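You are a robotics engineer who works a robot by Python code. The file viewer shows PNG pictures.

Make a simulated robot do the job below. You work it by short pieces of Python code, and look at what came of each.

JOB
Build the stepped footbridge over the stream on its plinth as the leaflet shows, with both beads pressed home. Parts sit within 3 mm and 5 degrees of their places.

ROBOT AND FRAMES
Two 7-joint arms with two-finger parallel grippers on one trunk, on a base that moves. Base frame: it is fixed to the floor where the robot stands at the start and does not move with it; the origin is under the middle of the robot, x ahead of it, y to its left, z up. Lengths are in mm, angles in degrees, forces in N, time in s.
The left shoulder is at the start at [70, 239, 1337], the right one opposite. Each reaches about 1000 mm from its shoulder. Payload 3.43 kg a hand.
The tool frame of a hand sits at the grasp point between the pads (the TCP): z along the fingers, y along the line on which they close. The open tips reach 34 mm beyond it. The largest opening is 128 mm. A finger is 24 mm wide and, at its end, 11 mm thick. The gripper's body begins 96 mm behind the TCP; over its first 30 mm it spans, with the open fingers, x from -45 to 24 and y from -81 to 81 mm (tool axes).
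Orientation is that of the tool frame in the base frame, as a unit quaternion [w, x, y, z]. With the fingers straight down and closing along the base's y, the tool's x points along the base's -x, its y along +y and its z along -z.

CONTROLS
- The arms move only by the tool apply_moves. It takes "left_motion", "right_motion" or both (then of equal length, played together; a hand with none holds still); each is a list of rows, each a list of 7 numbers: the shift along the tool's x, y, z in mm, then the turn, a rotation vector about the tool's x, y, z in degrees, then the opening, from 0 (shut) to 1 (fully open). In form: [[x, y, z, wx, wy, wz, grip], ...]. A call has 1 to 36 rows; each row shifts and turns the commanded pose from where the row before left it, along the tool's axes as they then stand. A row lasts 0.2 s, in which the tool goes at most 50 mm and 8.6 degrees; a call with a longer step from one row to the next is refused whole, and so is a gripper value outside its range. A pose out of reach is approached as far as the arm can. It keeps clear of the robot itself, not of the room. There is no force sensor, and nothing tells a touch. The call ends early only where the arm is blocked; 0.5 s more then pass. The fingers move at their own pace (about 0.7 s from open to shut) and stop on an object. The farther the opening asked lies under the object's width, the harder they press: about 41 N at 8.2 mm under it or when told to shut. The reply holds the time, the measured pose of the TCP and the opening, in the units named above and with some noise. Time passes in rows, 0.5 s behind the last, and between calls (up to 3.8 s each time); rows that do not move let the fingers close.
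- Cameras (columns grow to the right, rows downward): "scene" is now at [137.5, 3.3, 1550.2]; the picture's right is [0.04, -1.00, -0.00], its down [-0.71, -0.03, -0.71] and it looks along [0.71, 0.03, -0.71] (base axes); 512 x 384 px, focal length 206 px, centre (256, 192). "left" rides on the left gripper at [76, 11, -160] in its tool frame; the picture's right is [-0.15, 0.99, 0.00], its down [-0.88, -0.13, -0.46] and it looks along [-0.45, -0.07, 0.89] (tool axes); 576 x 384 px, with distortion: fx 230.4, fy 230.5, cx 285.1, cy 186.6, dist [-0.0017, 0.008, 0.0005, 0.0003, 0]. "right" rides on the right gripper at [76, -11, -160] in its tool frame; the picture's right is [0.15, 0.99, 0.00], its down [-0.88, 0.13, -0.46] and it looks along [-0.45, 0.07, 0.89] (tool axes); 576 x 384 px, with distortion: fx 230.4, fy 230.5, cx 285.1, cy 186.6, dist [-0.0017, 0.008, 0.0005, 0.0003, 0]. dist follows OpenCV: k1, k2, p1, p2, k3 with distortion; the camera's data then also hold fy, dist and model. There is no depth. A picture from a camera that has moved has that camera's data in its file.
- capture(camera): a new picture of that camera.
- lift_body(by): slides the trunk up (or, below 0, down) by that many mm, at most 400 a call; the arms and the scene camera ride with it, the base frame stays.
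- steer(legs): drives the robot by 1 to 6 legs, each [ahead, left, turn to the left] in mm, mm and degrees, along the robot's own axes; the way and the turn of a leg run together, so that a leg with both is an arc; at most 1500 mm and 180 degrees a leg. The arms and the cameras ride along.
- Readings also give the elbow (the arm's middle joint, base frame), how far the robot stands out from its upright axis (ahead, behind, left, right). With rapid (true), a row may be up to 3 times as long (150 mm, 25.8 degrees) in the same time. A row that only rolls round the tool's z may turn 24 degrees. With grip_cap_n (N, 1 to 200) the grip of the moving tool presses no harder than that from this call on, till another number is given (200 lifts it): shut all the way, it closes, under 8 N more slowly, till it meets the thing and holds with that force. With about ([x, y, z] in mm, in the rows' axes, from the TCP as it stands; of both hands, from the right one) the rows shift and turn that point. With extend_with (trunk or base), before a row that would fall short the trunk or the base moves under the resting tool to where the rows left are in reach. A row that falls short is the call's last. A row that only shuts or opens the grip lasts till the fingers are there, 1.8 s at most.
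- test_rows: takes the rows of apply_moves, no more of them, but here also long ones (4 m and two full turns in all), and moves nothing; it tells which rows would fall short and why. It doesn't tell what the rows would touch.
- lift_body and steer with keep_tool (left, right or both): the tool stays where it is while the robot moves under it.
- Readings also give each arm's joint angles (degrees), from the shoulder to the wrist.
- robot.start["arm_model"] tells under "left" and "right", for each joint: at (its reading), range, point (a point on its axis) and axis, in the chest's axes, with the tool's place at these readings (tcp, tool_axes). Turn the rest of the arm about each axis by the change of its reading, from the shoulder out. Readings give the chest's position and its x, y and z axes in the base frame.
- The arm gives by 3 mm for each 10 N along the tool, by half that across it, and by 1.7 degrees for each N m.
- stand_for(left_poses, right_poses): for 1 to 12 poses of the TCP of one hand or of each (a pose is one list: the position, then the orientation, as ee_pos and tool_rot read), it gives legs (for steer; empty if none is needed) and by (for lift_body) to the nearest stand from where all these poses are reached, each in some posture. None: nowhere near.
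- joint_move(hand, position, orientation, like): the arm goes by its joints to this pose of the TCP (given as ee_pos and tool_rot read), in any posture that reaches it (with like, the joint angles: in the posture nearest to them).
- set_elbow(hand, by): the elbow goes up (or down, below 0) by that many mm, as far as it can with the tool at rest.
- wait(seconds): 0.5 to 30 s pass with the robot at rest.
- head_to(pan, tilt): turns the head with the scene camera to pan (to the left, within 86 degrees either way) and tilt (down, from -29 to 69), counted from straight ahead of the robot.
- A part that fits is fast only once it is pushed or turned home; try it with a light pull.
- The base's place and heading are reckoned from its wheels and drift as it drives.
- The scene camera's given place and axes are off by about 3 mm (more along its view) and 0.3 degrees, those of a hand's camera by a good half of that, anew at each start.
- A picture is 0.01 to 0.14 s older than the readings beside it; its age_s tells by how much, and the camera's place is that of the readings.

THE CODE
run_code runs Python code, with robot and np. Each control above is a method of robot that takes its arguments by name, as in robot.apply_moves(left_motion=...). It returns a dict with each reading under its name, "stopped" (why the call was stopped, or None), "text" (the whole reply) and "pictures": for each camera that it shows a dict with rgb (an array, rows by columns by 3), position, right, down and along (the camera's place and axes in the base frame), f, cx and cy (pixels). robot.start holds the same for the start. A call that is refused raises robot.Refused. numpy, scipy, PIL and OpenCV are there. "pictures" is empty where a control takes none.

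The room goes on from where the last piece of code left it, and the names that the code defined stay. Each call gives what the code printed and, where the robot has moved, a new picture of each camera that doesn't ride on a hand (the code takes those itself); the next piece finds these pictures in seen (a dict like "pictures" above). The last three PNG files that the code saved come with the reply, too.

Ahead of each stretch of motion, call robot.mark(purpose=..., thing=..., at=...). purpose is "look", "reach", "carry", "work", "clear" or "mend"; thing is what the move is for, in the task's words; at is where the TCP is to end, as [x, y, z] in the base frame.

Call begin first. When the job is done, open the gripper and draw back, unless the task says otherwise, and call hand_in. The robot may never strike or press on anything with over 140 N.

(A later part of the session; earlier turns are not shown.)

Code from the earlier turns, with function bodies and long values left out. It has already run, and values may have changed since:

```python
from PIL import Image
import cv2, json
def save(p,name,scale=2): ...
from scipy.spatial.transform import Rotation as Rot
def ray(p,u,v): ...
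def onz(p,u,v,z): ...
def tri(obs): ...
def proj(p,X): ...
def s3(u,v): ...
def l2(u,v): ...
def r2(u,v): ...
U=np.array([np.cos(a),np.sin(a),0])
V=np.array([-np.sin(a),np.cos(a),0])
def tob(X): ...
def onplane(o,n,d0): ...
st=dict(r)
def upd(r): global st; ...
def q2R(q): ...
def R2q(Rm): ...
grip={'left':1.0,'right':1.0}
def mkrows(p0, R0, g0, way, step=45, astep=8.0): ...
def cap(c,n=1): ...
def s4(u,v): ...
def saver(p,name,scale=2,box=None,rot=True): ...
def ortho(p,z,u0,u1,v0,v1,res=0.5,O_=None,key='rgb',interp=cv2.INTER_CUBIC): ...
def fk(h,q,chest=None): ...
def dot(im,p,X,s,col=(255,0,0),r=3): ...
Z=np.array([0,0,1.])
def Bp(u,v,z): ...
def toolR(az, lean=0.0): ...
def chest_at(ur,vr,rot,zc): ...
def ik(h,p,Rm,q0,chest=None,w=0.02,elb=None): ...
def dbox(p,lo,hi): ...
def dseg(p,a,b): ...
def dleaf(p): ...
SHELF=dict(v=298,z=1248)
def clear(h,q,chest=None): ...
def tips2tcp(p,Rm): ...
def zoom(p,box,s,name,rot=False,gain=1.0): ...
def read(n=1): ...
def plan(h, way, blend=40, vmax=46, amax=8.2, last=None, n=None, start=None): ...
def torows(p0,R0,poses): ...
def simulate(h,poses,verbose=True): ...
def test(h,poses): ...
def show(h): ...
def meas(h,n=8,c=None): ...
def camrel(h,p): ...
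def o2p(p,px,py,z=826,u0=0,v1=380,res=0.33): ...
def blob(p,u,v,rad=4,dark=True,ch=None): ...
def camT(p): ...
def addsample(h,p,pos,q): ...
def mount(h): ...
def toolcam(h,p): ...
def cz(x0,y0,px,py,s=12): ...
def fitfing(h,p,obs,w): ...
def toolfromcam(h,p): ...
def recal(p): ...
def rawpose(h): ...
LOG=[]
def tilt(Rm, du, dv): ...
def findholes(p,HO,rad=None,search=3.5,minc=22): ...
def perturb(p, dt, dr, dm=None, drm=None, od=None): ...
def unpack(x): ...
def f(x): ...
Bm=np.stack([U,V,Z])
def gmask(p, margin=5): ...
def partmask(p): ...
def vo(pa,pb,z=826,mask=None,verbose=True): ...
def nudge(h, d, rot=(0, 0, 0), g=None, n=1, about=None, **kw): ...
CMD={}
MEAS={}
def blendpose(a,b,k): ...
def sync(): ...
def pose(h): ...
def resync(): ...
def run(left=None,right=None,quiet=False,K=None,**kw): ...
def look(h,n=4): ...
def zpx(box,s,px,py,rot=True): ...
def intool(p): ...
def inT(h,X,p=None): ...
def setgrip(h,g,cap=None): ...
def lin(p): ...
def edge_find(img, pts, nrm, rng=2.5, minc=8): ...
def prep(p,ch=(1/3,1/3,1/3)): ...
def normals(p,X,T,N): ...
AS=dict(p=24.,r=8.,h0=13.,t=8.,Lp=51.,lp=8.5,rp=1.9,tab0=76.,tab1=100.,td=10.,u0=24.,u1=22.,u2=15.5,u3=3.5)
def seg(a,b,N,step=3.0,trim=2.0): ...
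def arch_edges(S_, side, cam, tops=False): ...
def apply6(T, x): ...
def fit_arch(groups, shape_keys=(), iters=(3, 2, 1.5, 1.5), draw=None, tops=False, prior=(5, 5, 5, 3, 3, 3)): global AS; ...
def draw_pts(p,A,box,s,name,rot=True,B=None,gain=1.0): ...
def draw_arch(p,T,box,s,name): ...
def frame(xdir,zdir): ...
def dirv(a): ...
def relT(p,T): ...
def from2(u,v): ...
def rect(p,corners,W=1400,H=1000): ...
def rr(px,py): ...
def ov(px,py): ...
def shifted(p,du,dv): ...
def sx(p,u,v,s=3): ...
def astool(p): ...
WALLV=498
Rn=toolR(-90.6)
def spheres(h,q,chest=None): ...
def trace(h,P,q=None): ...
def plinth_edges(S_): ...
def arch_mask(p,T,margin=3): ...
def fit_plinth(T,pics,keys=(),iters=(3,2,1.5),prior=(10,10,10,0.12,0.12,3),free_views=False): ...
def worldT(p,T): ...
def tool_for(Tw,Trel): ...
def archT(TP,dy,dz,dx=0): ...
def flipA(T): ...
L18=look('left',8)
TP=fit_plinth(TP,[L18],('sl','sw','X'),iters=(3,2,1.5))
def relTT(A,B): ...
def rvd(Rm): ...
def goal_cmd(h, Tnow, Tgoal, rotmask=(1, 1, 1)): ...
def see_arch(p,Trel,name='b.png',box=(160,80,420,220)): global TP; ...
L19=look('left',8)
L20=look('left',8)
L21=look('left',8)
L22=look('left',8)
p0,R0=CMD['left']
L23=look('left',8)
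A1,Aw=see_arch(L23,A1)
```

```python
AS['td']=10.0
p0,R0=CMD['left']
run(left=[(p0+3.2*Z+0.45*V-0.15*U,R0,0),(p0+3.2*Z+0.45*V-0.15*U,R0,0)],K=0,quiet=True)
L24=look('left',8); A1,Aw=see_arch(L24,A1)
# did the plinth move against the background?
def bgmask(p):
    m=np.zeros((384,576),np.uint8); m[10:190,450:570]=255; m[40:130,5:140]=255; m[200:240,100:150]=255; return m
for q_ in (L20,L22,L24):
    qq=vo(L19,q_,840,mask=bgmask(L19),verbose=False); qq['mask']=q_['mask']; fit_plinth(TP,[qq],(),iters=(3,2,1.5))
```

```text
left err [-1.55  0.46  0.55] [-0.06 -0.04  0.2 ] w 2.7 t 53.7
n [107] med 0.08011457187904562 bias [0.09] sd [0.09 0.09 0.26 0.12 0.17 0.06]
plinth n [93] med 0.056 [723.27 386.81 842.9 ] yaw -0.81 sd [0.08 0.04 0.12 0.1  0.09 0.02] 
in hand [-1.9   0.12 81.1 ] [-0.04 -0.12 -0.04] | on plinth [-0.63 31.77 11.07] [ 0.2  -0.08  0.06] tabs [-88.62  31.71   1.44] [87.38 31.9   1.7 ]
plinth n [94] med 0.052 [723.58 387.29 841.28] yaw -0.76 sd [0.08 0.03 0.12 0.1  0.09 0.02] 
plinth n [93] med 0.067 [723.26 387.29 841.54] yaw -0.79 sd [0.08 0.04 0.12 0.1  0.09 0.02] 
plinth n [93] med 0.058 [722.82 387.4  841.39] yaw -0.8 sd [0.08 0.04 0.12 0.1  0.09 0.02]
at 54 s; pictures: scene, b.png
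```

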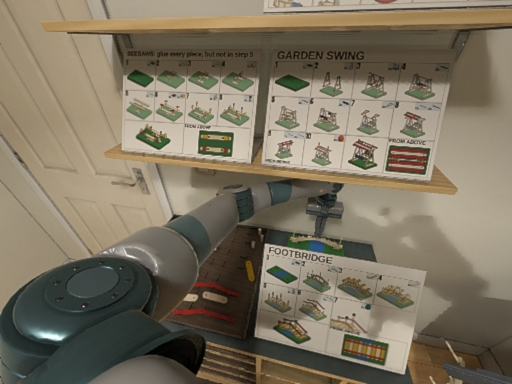

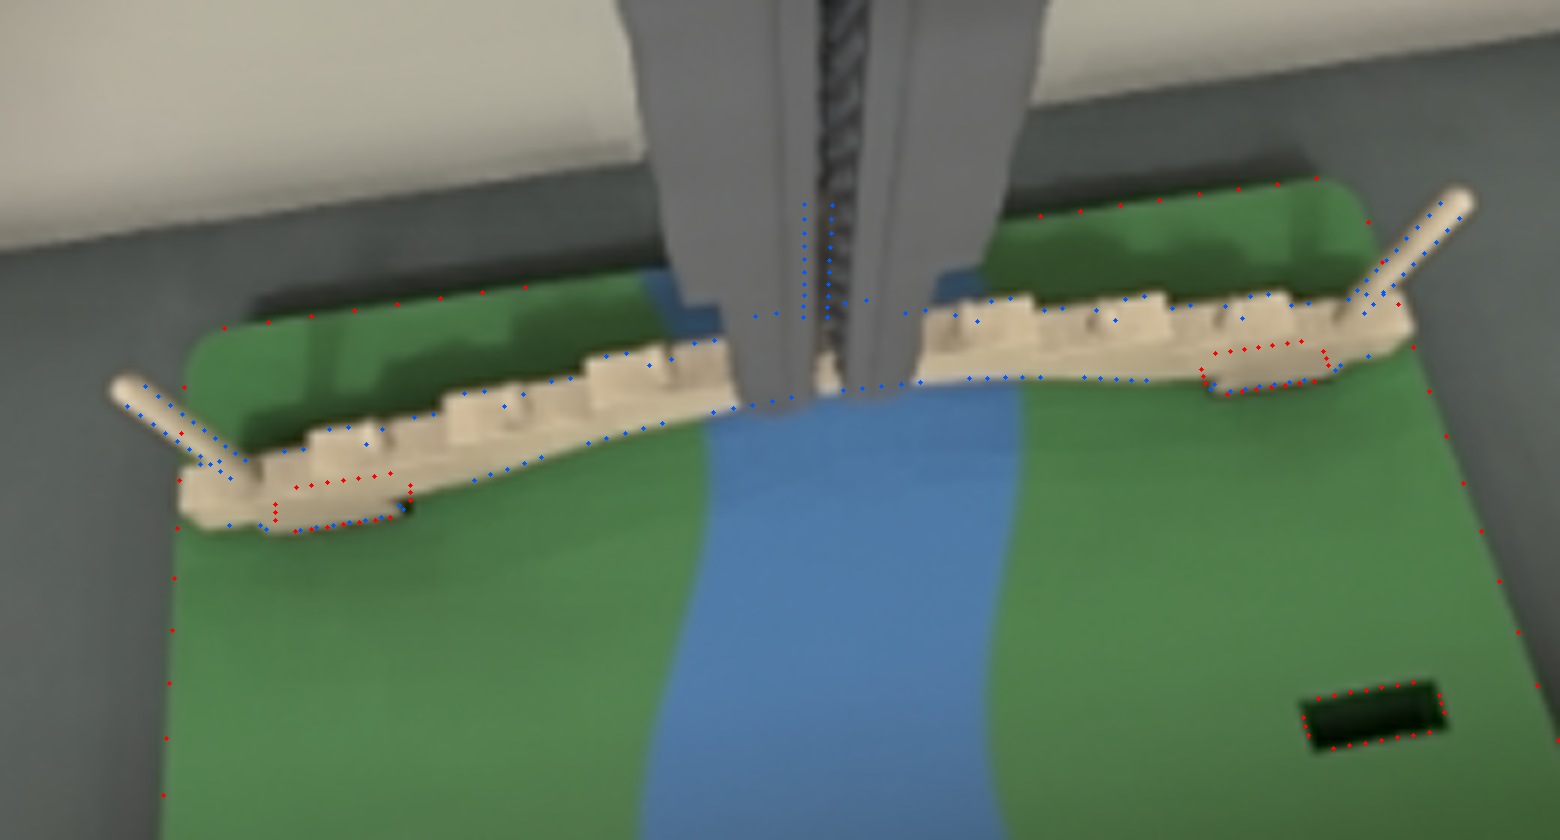

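```python
import io,contextlib
def quiet(f,*a,**k):
    with contextlib.redirect_stdout(io.StringIO()): return f(*a,**k)
for i in range(3):
    upd(robot.wait(seconds=0.5)); sync()
    Lw=look('left',6); A1,Aw=quiet(see_arch,Lw,A1); rel=relTT(TP,Aw)
    with np.printoptions(precision=2): print(st['time_s'],rel[0],rvd(rel[1]),tob(MEAS['left'][0]),Lw['age_s'])
```

```text
54.2 [-0.41 31.57 11.73] [ 0.15 -0.05  0.07] [723.17 418.13 935.43] 0.113
54.7 [-0.4  31.67 11.7 ] [ 0.14 -0.08  0.08] [723.14 418.19 935.5 ] 0.124
55.2 [-0.35 31.61 11.71] [ 0.17 -0.06  0.06] [723.17 418.13 935.43] 0.102
at 55 s; pictures: scene, b.png
```

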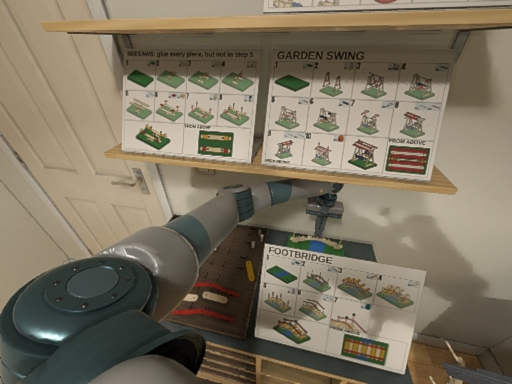

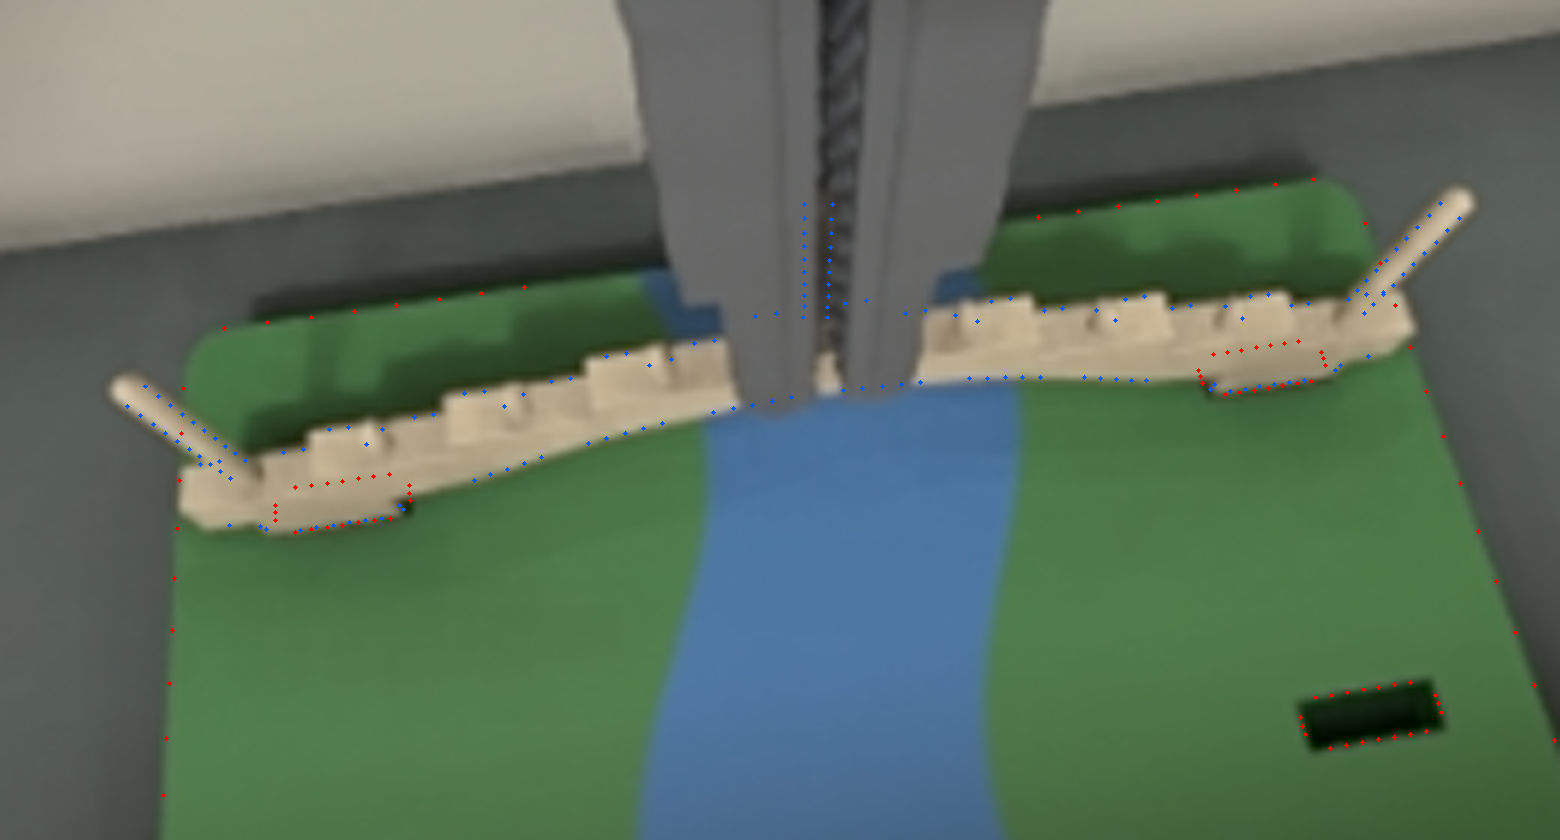

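```python
def wiggle(p,R0,g,z0,z1,n=10,r=0.55,per=5,ph=0.0):
    P=[]
    for i in range(n):
        a=2*np.pi*i/per+ph; k=min(1,(i+1)/2,(n-i)/2)
        P.append((p+(z0+(z1-z0)*(i+1)/n)*Z+k*r*(np.cos(a)*V+np.sin(a)*U),R0,g))
    return P
p1,R1_=goal_cmd('left',Aw,archT(TP,32,10.15),(0,0,1))
P=[(p1+0.8*Z,R1_,0),(p1+0.4*Z,R1_,0)]+wiggle(p1,R1_,0,0.3,-1.2)+[(p1-1.8*Z,R1_,0),(p1-2.4*Z,R1_,0)]
run(left=P,K=0,quiet=True)
L25=look('left',8); A1,Aw=see_arch(L25,A1)
```

```text
left err [-0.55  0.46  3.05] [ 0.02 -0.39  0.22] w 2.7 t 58.2
n [104] med 0.0737992439248596 bias [0.11] sd [0.1  0.09 0.26 0.12 0.19 0.07]
plinth n [93] med 0.06 [724.33 387.   842.89] yaw -0.83 sd [0.08 0.04 0.12 0.1  0.09 0.02] 
in hand [-1.96  0.17 81.29] [ 0.2  -0.08 -0.28] | on plinth [ 0.1  32.17  9.46] [ 0.39 -0.52  0.34] tabs [-87.81  31.72  -0.84] [88.18 32.75  0.76]
at 58 s; pictures: scene, b.png
```

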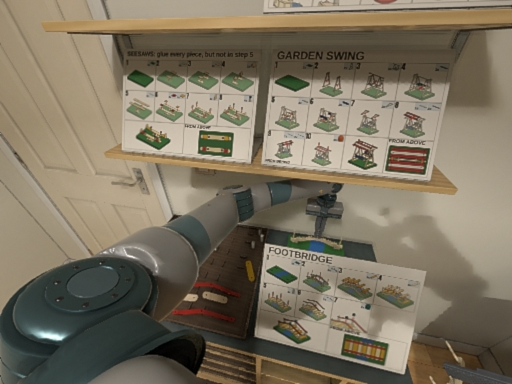

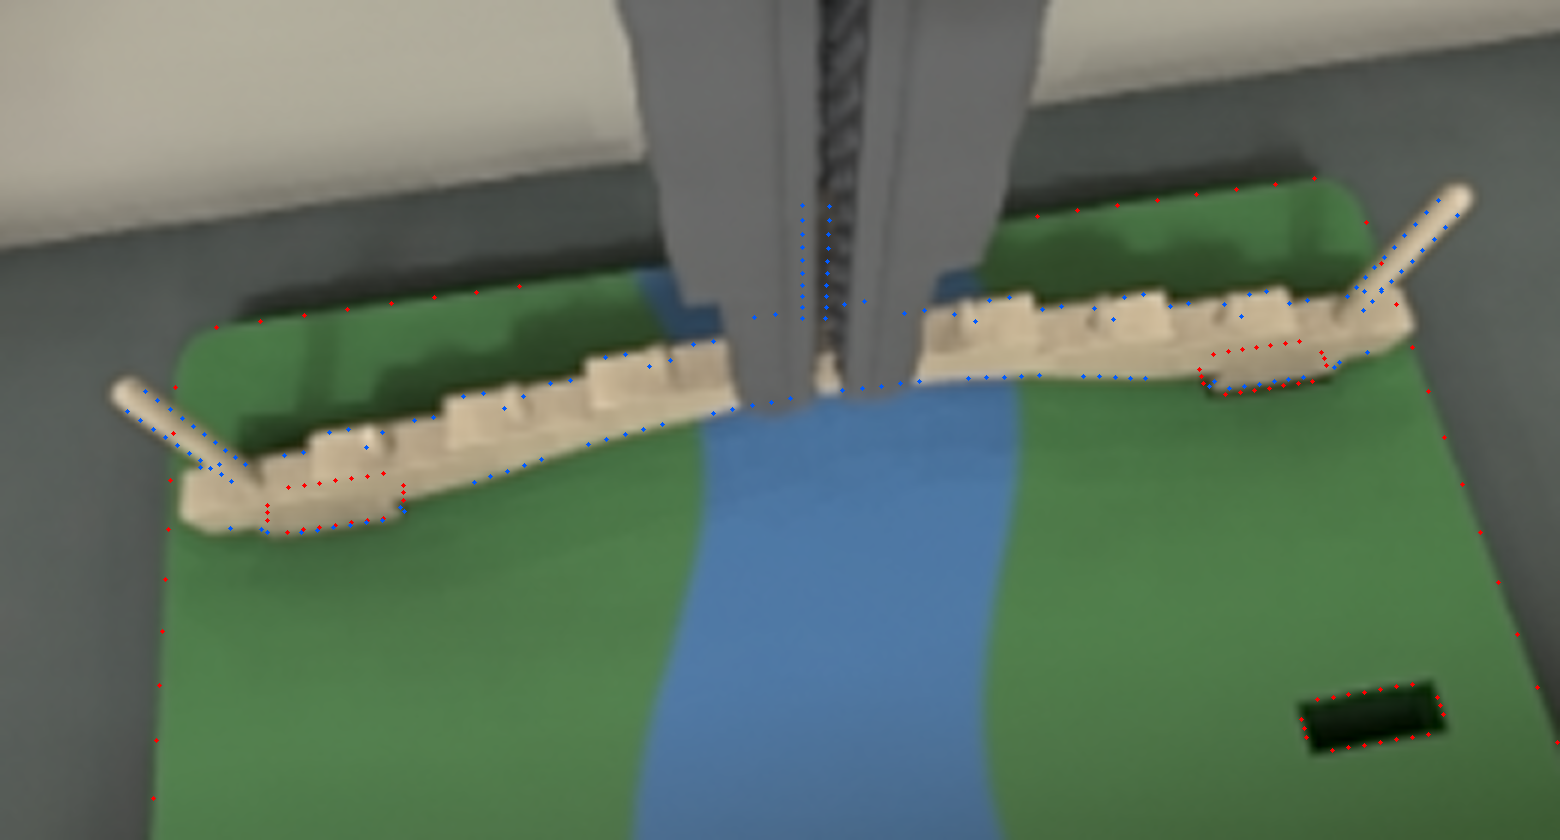

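```python
def rot_about(T,c,rv):
    dR=Rot.from_rotvec(np.radians(Bm.T@np.array(rv,float))).as_matrix(); return c+dR@(T[0]-c),dR@T[1]
LEVEL=(p1.copy(),R1_.copy())
c=Aw[0]
pa,Ra_=rot_about((p1-0.75*Z,R1_),c,(0,-0.8,0))
pb,Rb_=rot_about((pa-0.15*V,Ra_),c,(0,0,-0.35))
run(left=[(pa,Ra_,0),(pa,Ra_,0),(pb,Rb_,0),(pb,Rb_,0),(pb,Rb_,0)],K=0,quiet=True)
L26=look('left',8); A1,Aw=see_arch(L26,A1)
```

```text
left err [0.24 0.93 1.25] [ 0.03  0.1  -0.  ] w 2.7 t 59.3
n [105] med 0.08387674780662893 bias [0.09] sd [0.09 0.09 0.26 0.12 0.18 0.06]
plinth n [93] med 0.053 [724.29 387.37 842.58] yaw -0.93 sd [0.08 0.03 0.12 0.1  0.09 0.02] 
in hand [-1.92  0.21 81.15] [-0.06 -0.    0.02] | on plinth [ 0.16 32.08  9.74] [ 0.38 -0.84 -0.15] tabs [-87.69  32.38  -1.05] [88.29 31.91  1.54]
at 59 s; pictures: scene, b.png
```

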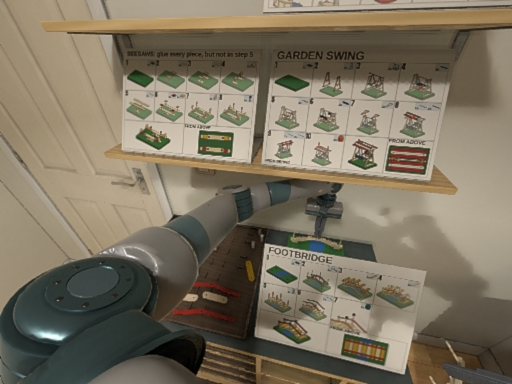

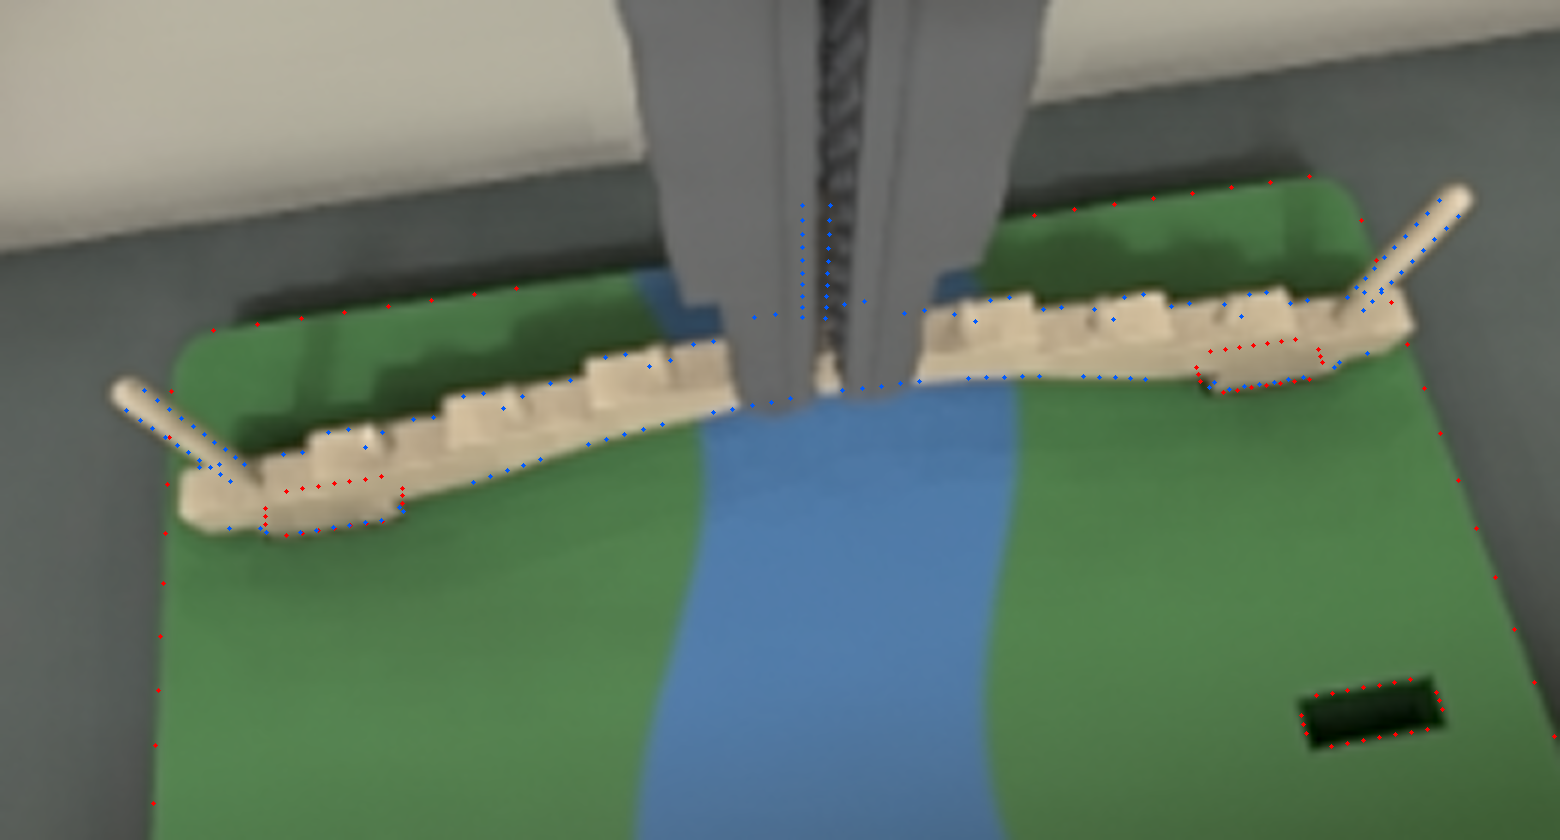

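```python
T0=CMD['left']; c=Aw[0]; P=[]
for z,a_ in ((0.5,0.15),(1.0,0.3),(1.6,0.45),(2.4,0.6),(3.4,0.8)):
    pp,RR_=rot_about(T0,c,(0,a_,0)); P.append((pp-z*Z,RR_,0))
run(left=P,K=0,quiet=True)
L27=look('left',8); A1,Aw=see_arch(L27,A1)
```

```text
left err [-2.3   1.39  4.15] [-0.27 -0.52  0.15] w 2.7 t 60.5
n [106] med 0.07503330409014872 bias [0.13] sd [0.1  0.09 0.26 0.12 0.19 0.07]
plinth n [94] med 0.056 [722.78 387.06 842.83] yaw -0.75 sd [0.08 0.03 0.12 0.1  0.09 0.02] 
in hand [-1.99 -0.03 81.33] [ 0.42 -0.05 -0.09] | on plinth [ 0.28 32.49  8.87] [ 0.22 -1.2  -0.09] tabs [-87.5   32.66  -2.47] [88.46 32.39  1.22]
at 61 s; pictures: scene, b.png
```

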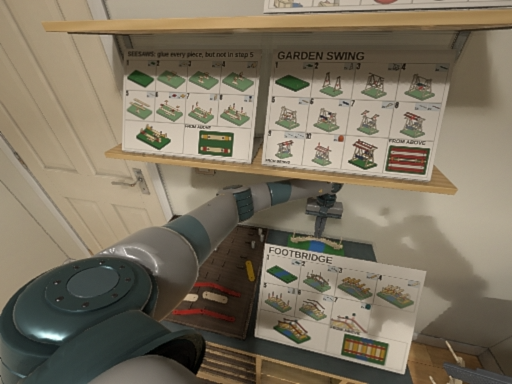

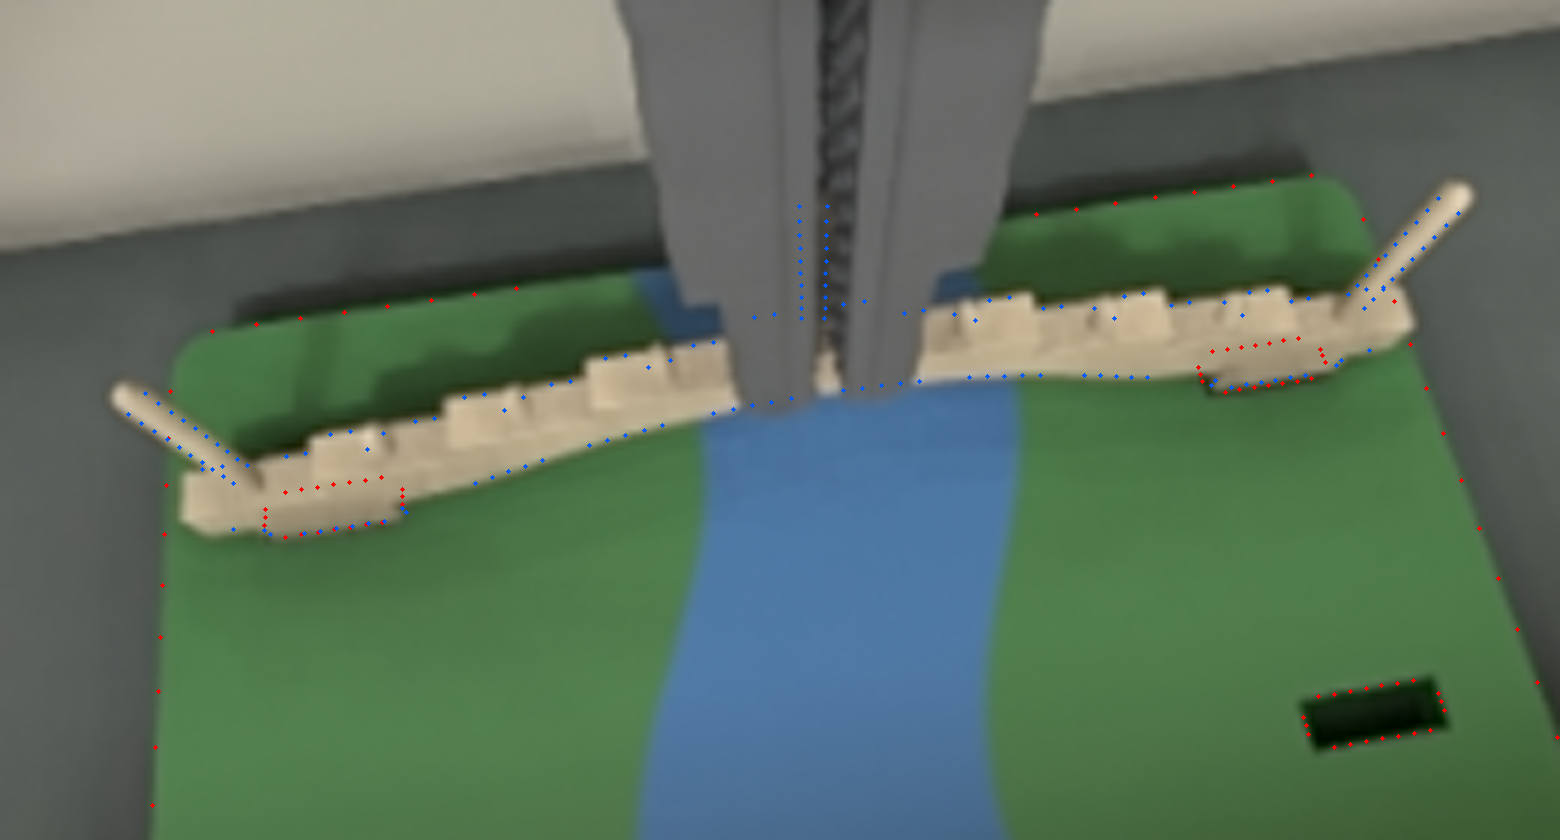

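```python
pa,Ra_=rot_about(T0,c,(0,-0.35,0)); pa=pa-0.85*Z-0.35*U-0.15*V
run(left=[(pa,Ra_,0)]*4,K=0,quiet=True)
L28=look('left',8); A1,Aw=see_arch(L28,A1)
def tabzoom(p,name='a.png'):
    a=np.concatenate([cv2.resize(p['rgbf'][122:152,345:390],None,fx=16,fy=16,interpolation=cv2.INTER_CUBIC)[::-1,::-1],cv2.resize(p['rgbf'][146:176,183:228],None,fx=16,fy=16,interpolation=cv2.INTER_CUBIC)[::-1,::-1]],1)
    return (255*(np.clip(a,0,255)/255)**0.65).astype(np.uint8)
Image.fromarray(np.concatenate([tabzoom(L27),tabzoom(L28)])).save('a.png')
```

```text
left err [-0.49  1.66  0.09] [-0.05  0.06  0.11] w 2.7 t 61.5
n [108] med 0.0833167038945633 bias [0.13] sd [0.1  0.09 0.26 0.12 0.19 0.07]
plinth n [94] med 0.072 [723.4  387.47 841.75] yaw -0.81 sd [0.08 0.03 0.12 0.1  0.09 0.02] 
in hand [-1.95  0.04 81.24] [-0.37  0.01 -0.12] | on plinth [ 0.25 32.48  8.51] [ 0.39 -1.34  0.05] tabs [-87.51  32.48  -3.05] [88.44 32.61  1.07]
at 61 s; pictures: scene, b.png, a.png
```

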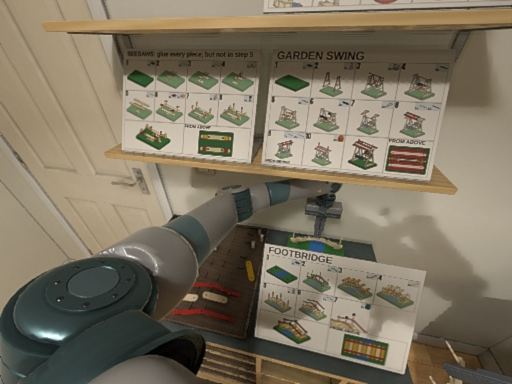

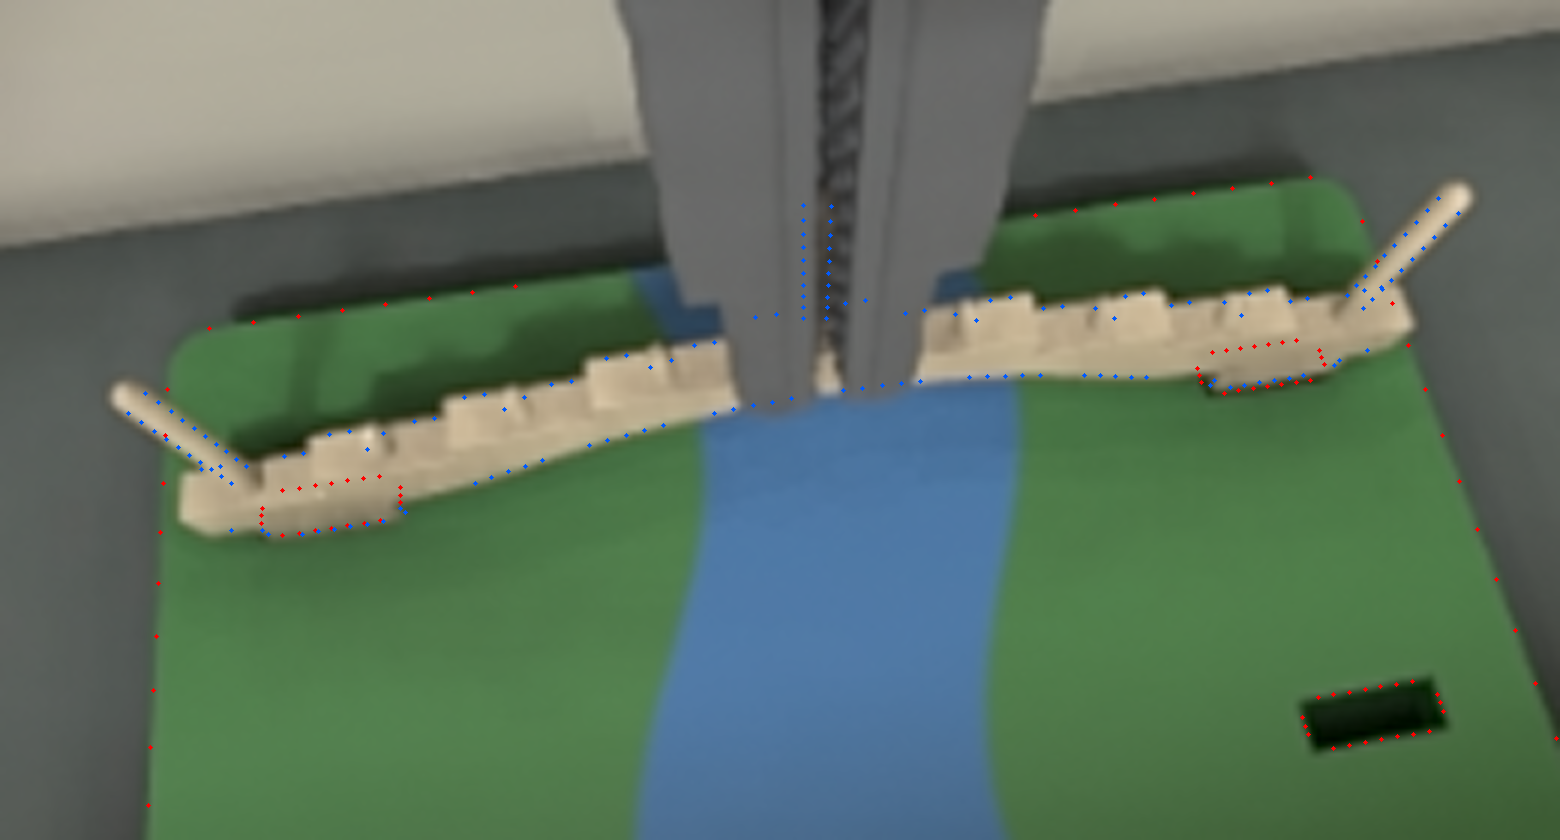

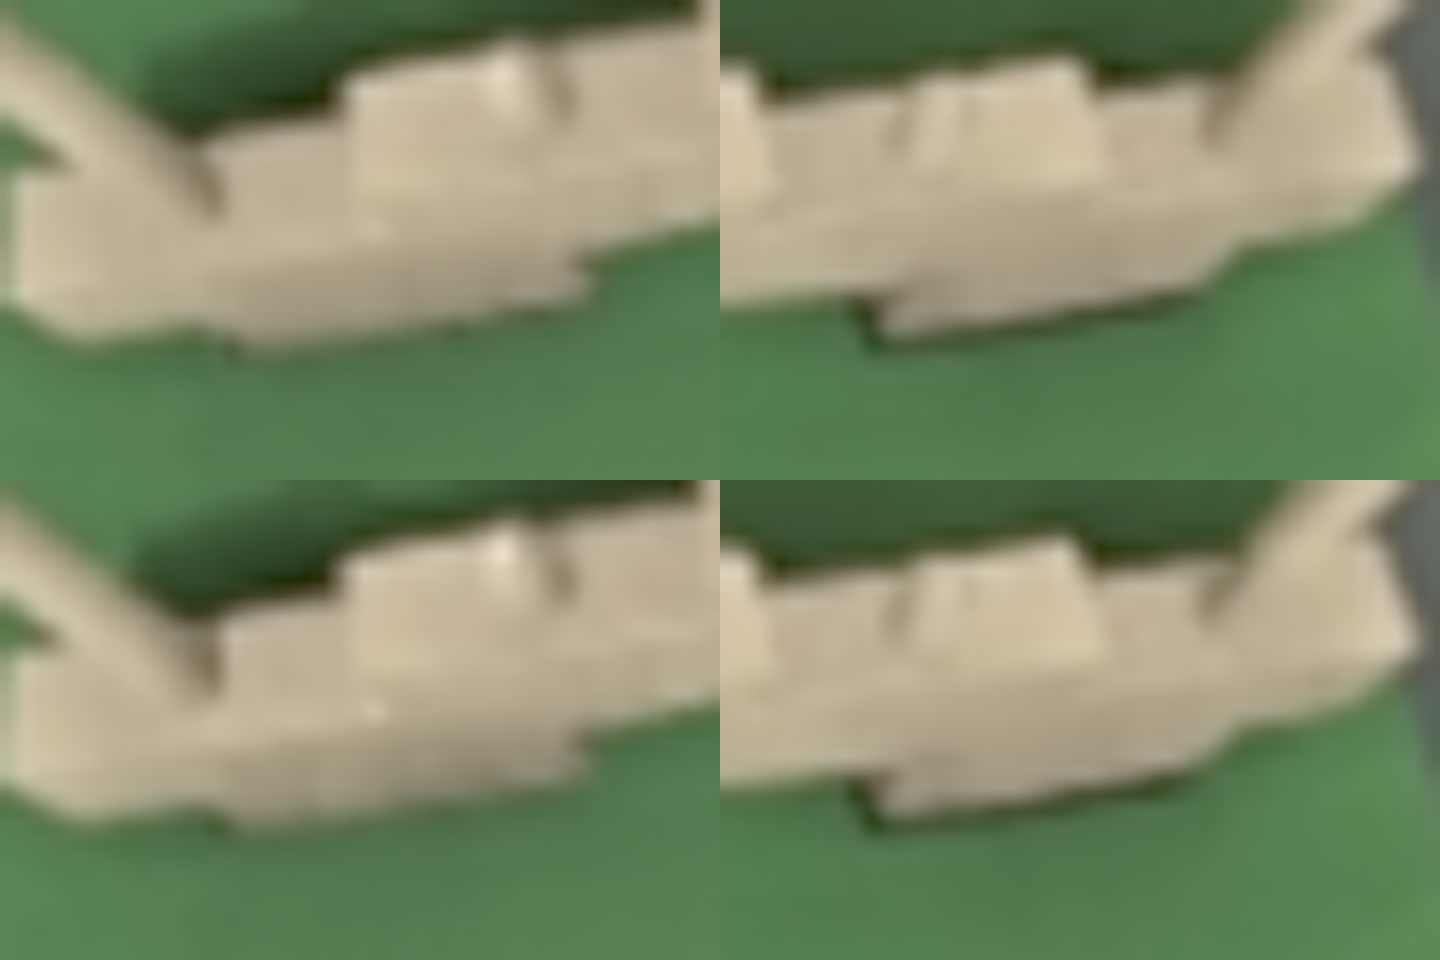

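```python
pa,Ra_=rot_about(CMD['left'],c,(0,0,-0.15)); pa=pa-0.45*U-0.4*V
P=[(pa+0.6*Z,Ra_,0),(pa+0.6*Z,Ra_,0)]+wiggle(pa,Ra_,0,0.4,-1.4,n=10,r=0.6,ph=np.pi)+[(pa-1.9*Z,Ra_,0)]
run(left=P,K=0,quiet=True)
L29=look('left',8); A1,Aw=see_arch(L29,A1)
Image.fromarray(np.concatenate([tabzoom(L28),tabzoom(L29)])).save('a.png')
```

```text
left err [-0.12  0.99  0.21] [-0.03  0.06  0.22] w 2.7 t 64.3
n [104] med 0.12390004342986735 bias [0.1] sd [0.12 0.11 0.29 0.15 0.23 0.09]
plinth n [95] med 0.075 [723.75 387.11 842.26] yaw -0.86 sd [0.09 0.03 0.12 0.1  0.09 0.02] 
in hand [-2.32  0.35 81.81] [ 0.62 -0.36  0.39] | on plinth [-0.49 32.18  5.63] [ 0.76 -1.89 -0.32] tabs [-88.13  32.81  -6.77] [87.77 31.8  -0.97]
at 64 s; pictures: scene, b.png, a.png
```

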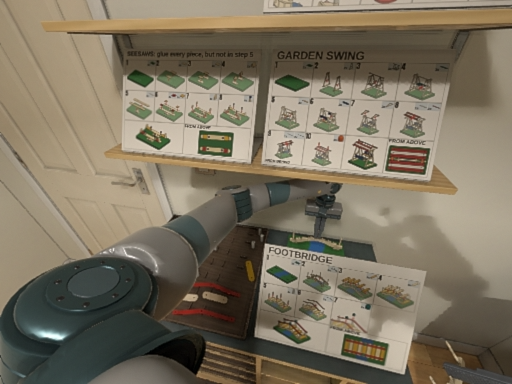

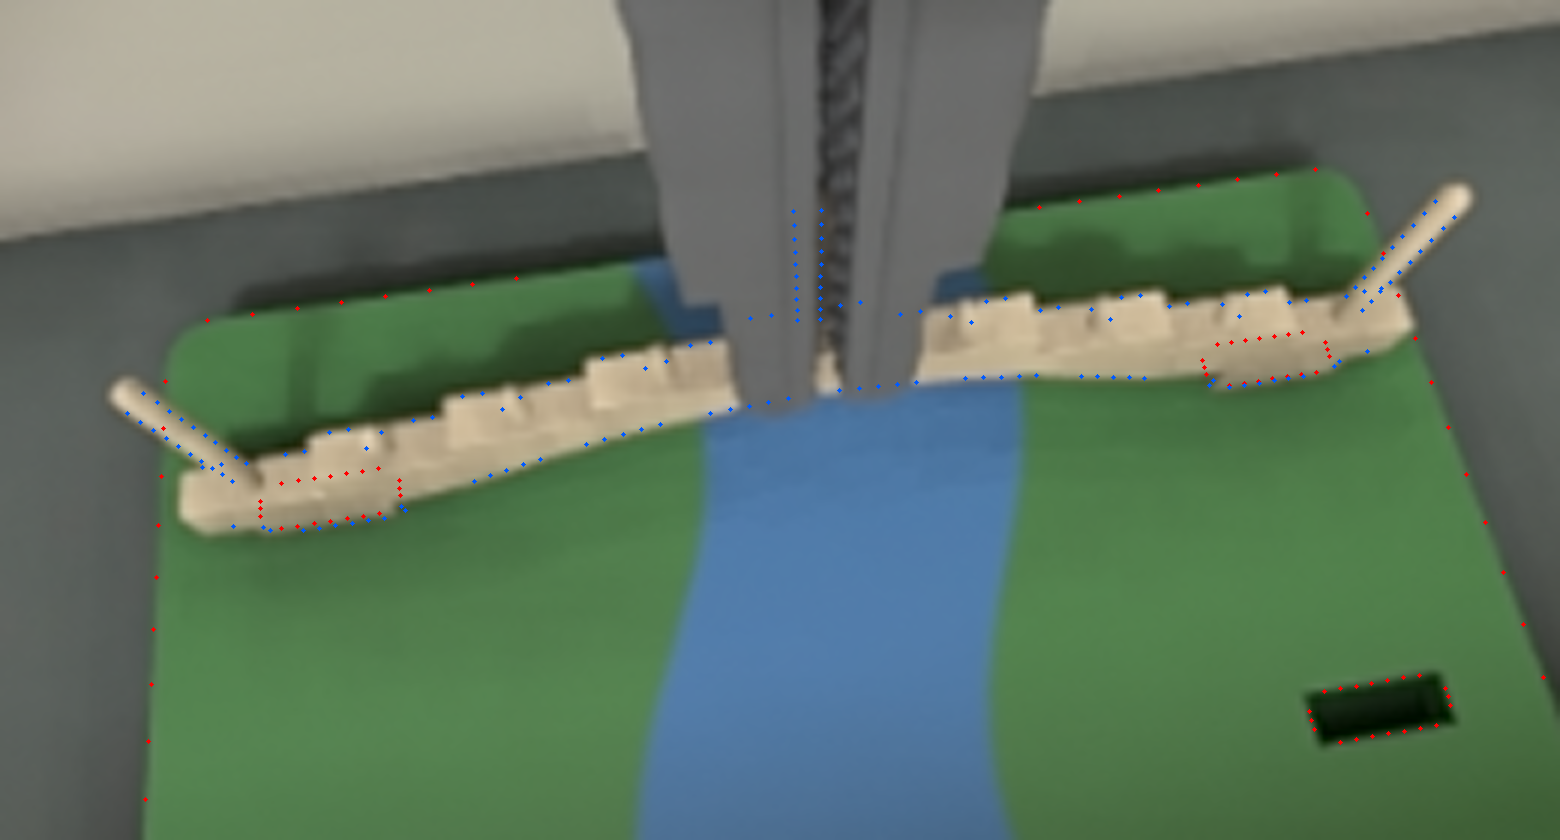

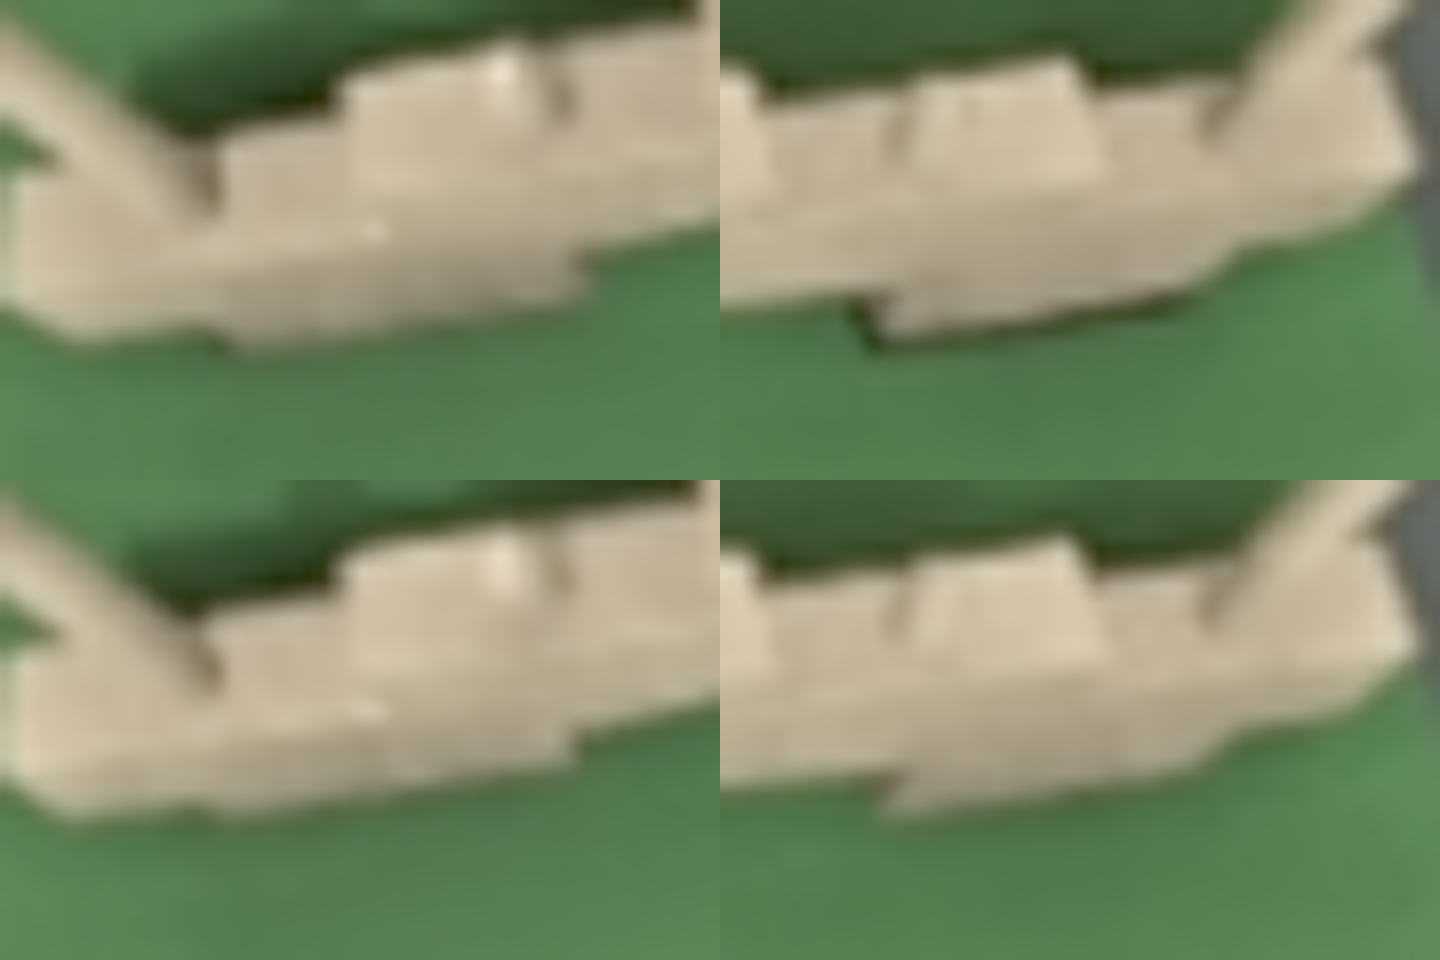

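```python
_arch_edges=arch_edges; NOTABS=[False]
def arch_edges(S_,side,cam,tops=False):
    E=_arch_edges(S_,side,cam,tops)
    if NOTABS[0]:
        k=E[0][:,2]>-0.5; E=[e[k] for e in E]
    return E
NOTABS[0]=True
T0=CMD['left']; c=Aw[0]; P=[]
for z,a_ in ((1.0,0.4),(2.4,0.8),(4.0,1.15),(5.6,1.15),(6.8,1.15),(7.6,1.15)):
    pp,RR_=rot_about(T0,c,(0,a_,0)); P.append((pp-z*Z+0.15*U,RR_,0))
run(left=P,K=0,quiet=True)
L30=look('left',8); A1,Aw=see_arch(L30,A1)
```

```text
left err [-0.41  0.28  2.4 ] [-0.05  0.03  0.29] w 2.7 t 65.7
n [87] med 0.0780913056154187 bias [0.15] sd [0.12 0.16 0.33 0.2  0.31 0.11]
plinth n [96] med 0.051 [723.3  386.65 842.34] yaw -0.79 sd [0.08 0.03 0.1  0.09 0.09 0.02] 
in hand [-2.03  0.18 81.62] [-0.26  0.4  -0.13] | on plinth [ 0.06 31.62  0.28] [ 0.24 -0.46 -0.19] tabs [-87.86  31.96  -9.92] [88.13 31.37 -8.52]
at 66 s; pictures: scene, b.png
```

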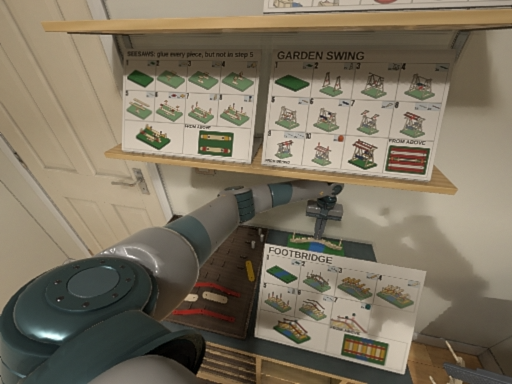

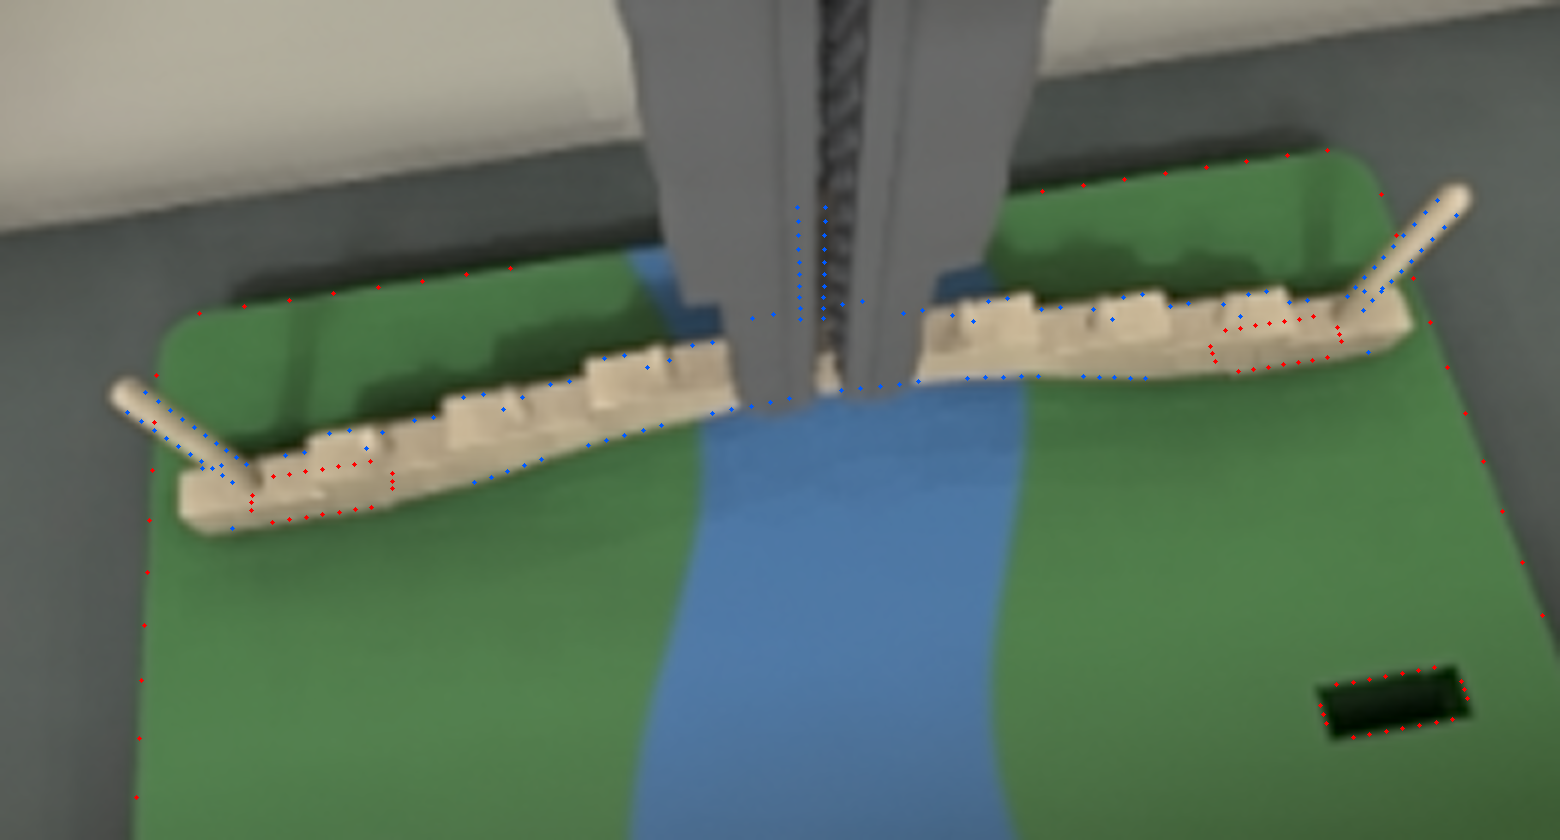

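```python
placed=[32]
_sph=spheres
def clear(h,q,chest=None):
    out={}
    t,Rt,_,_=fk(h,q,chest); w=st[h+'_width']/2+8
    fs=[(t+Rt@np.array([0,s*w,z]),14,'finger') for s in(-1,1) for z in(22,-10,-45,-80)]
    for c,r_,n in spheres(h,q,chest)+fs:
        p=tob(c)
        L_=[('shelf',dbox(p,(-5,SHELF['v'],SHELF['z']),(1030,600,1700))),('leaf',dleaf(p)),('wall',WALLV-p[1]),('glue',dbox(p,(895,290,800),(945,345,985)))]
        if n!='finger': L_.append(('bench',dbox(p,(0,0,0),(1020,520,870))))
        for k,d in L_:
            d=d-r_
            if k not in out or d<out[k][0]: out[k]=(round(d),n)
    return out
RR=toolR(150,45); RL=toolR(-30,45); cA=Bp(610,105,1165)
pR=tips2tcp(cA,RR); pL=tips2tcp(cA+72*RR[:,0]-4.5*RR[:,2],RL)
p0,R0=CMD['left']; grip['left']=22/128
PL=[(p0,R0,22/128)]+plan('left',[(p0+9*Z-8*V,R0,None),(Bp(715,375,936),Rn,None),(Bp(620,342,946),Rn,None),(Bp(500,315,950),Rn,None),(Bp(440,215,975),toolR(-75,8),None),(Bp(455,165,1140),toolR(-50,28),None),(pL,RL,26/128)],blend=25)
grip['left']=0
q=trace('left',PL)
PR=plan('right',[(pR+60*Z+60*U,RR,None),(pR,RR,None)]); simulate('right',PR)
print(tob(onz(L18,*rr(925,605),824)))
```

```text
0 [724. 417. 922.] [  63.   28.  -65.   65. -115.   90. -120.]  [ 440.  232. 1175.] {'shelf': (28, 'elbow'), 'wall': (31, 'wrist')}
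1 [722. 401. 931.] [  62.   30.  -65.   70. -115.   92. -117.]  [ 427.  232. 1174.] {'shelf': (29, 'elbow'), 'wall': (47, 'wrist')}
2 [703. 372. 937.] [  60.   34.  -64.   81. -115.   93. -110.]  [ 393.  229. 1169.] {'shelf': (35, 'elbow')}
3 [662. 356. 942.] [  58.   40.  -63.   89. -114.   94. -108.]  [ 347.  224. 1170.] {'shelf': (34, 'wrist')}
4 [620. 343. 946.] [  56.   46.  -62.   96. -113.   94. -107.]  [ 303.  216. 1174.] {'shelf': (30, 'wrist'), 'leaf': (49, 'cam')}
5 [577. 332. 947.] [  54.   52.  -62.  101. -111.   92. -107.]  [ 260.  204. 1183.] {'shelf': (29, 'wrist'), 'leaf': (40, 'cam')}
6 [534. 323. 949.] [  51.   58.  -61.  105. -110.   91. -108.]  [ 220.  190. 1195.] {'shelf': (24, 'fore'), 'leaf': (35, 'cam')}
7 [495. 304. 953.] [  49.   64.  -60.  110. -108.   89. -107.]  [ 182.  172. 1211.] {'shelf': (17, 'fore'), 'leaf': (44, 'cam')}
8 [472. 268. 962.] [  47.   69.  -59.  116. -104.   87. -100.]  [ 153.  156. 1226.] {'shelf': (12, 'fore'), 'leaf': (55, 'cam')}
9 [449. 230. 972.] [  44.   74.  -59.  121. -100.   85.  -93.]  [ 125.  139. 1247.] {'shelf': (9, 'wrist'), 'leaf': (51, 'body')}
10 [ 442.  207. 1002.] [ 45.  78. -57. 124. -92.  85. -87.]  [ 108.  128. 1268.] {'shelf': (-9, 'wrist'), 'leaf': (55, 'body')}
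11 [ 446.  194. 1043.] [ 47.  80. -54. 125. -83.  85. -83.]  [  99.  122. 1285.] {'shelf': (-19, 'wrist')}
12 [ 450.  182. 1084.] [ 50.  82. -52. 125. -75.  85. -78.]  [  90.  114. 1301.] {'shelf': (-19, 'wrist')}
13 [ 454.  170. 1124.] [ 52.  85. -50. 126. -67.  85. -72.]  [  82.  105. 1316.] {'shelf': (-17, 'wrist')}
14 [ 472.  160. 1159.] [ 54.  85. -48. 126. -60.  83. -66.]  [  80.  104. 1322.] {'shelf': (-13, 'wrist')}
15 [ 500.  153. 1190.] [ 56.  84. -46. 127. -56.  80. -58.]  [  84.  109. 1321.] {'shelf': (-7, 'wrist')}
16 [ 525.  147. 1218.] [ 58.  83. -44. 128. -53.  76. -51.]  [  88.  113. 1321.] {'shelf': (0, 'wrist')}
17 [ 539.  143. 1234.] [ 59.  83. -44. 129. -52.  73. -46.]  [  91.  116. 1320.] {'shelf': (5, 'body')}
18 [ 548.  141. 1243.] [ 59.  82. -43. 130. -52.  72. -44.]  [  93.  119. 1320.] {'shelf': (8, 'body')}
right 11 rows; end q [  66.    7.  -63.  126. -112.   79.   18.] elbow [1051.  -74. 1182.] {'shelf': (127, 'finger', 7), 'leaf': (76, 'finger', 10), 'wall': (337, 'finger', 8), 'glue': (288, 'finger', 3), 'bench': (260, 'elbow', 10)}
[898.3 306.5 824. ]
at 66 s; pictures: none, as the robot has not moved
```

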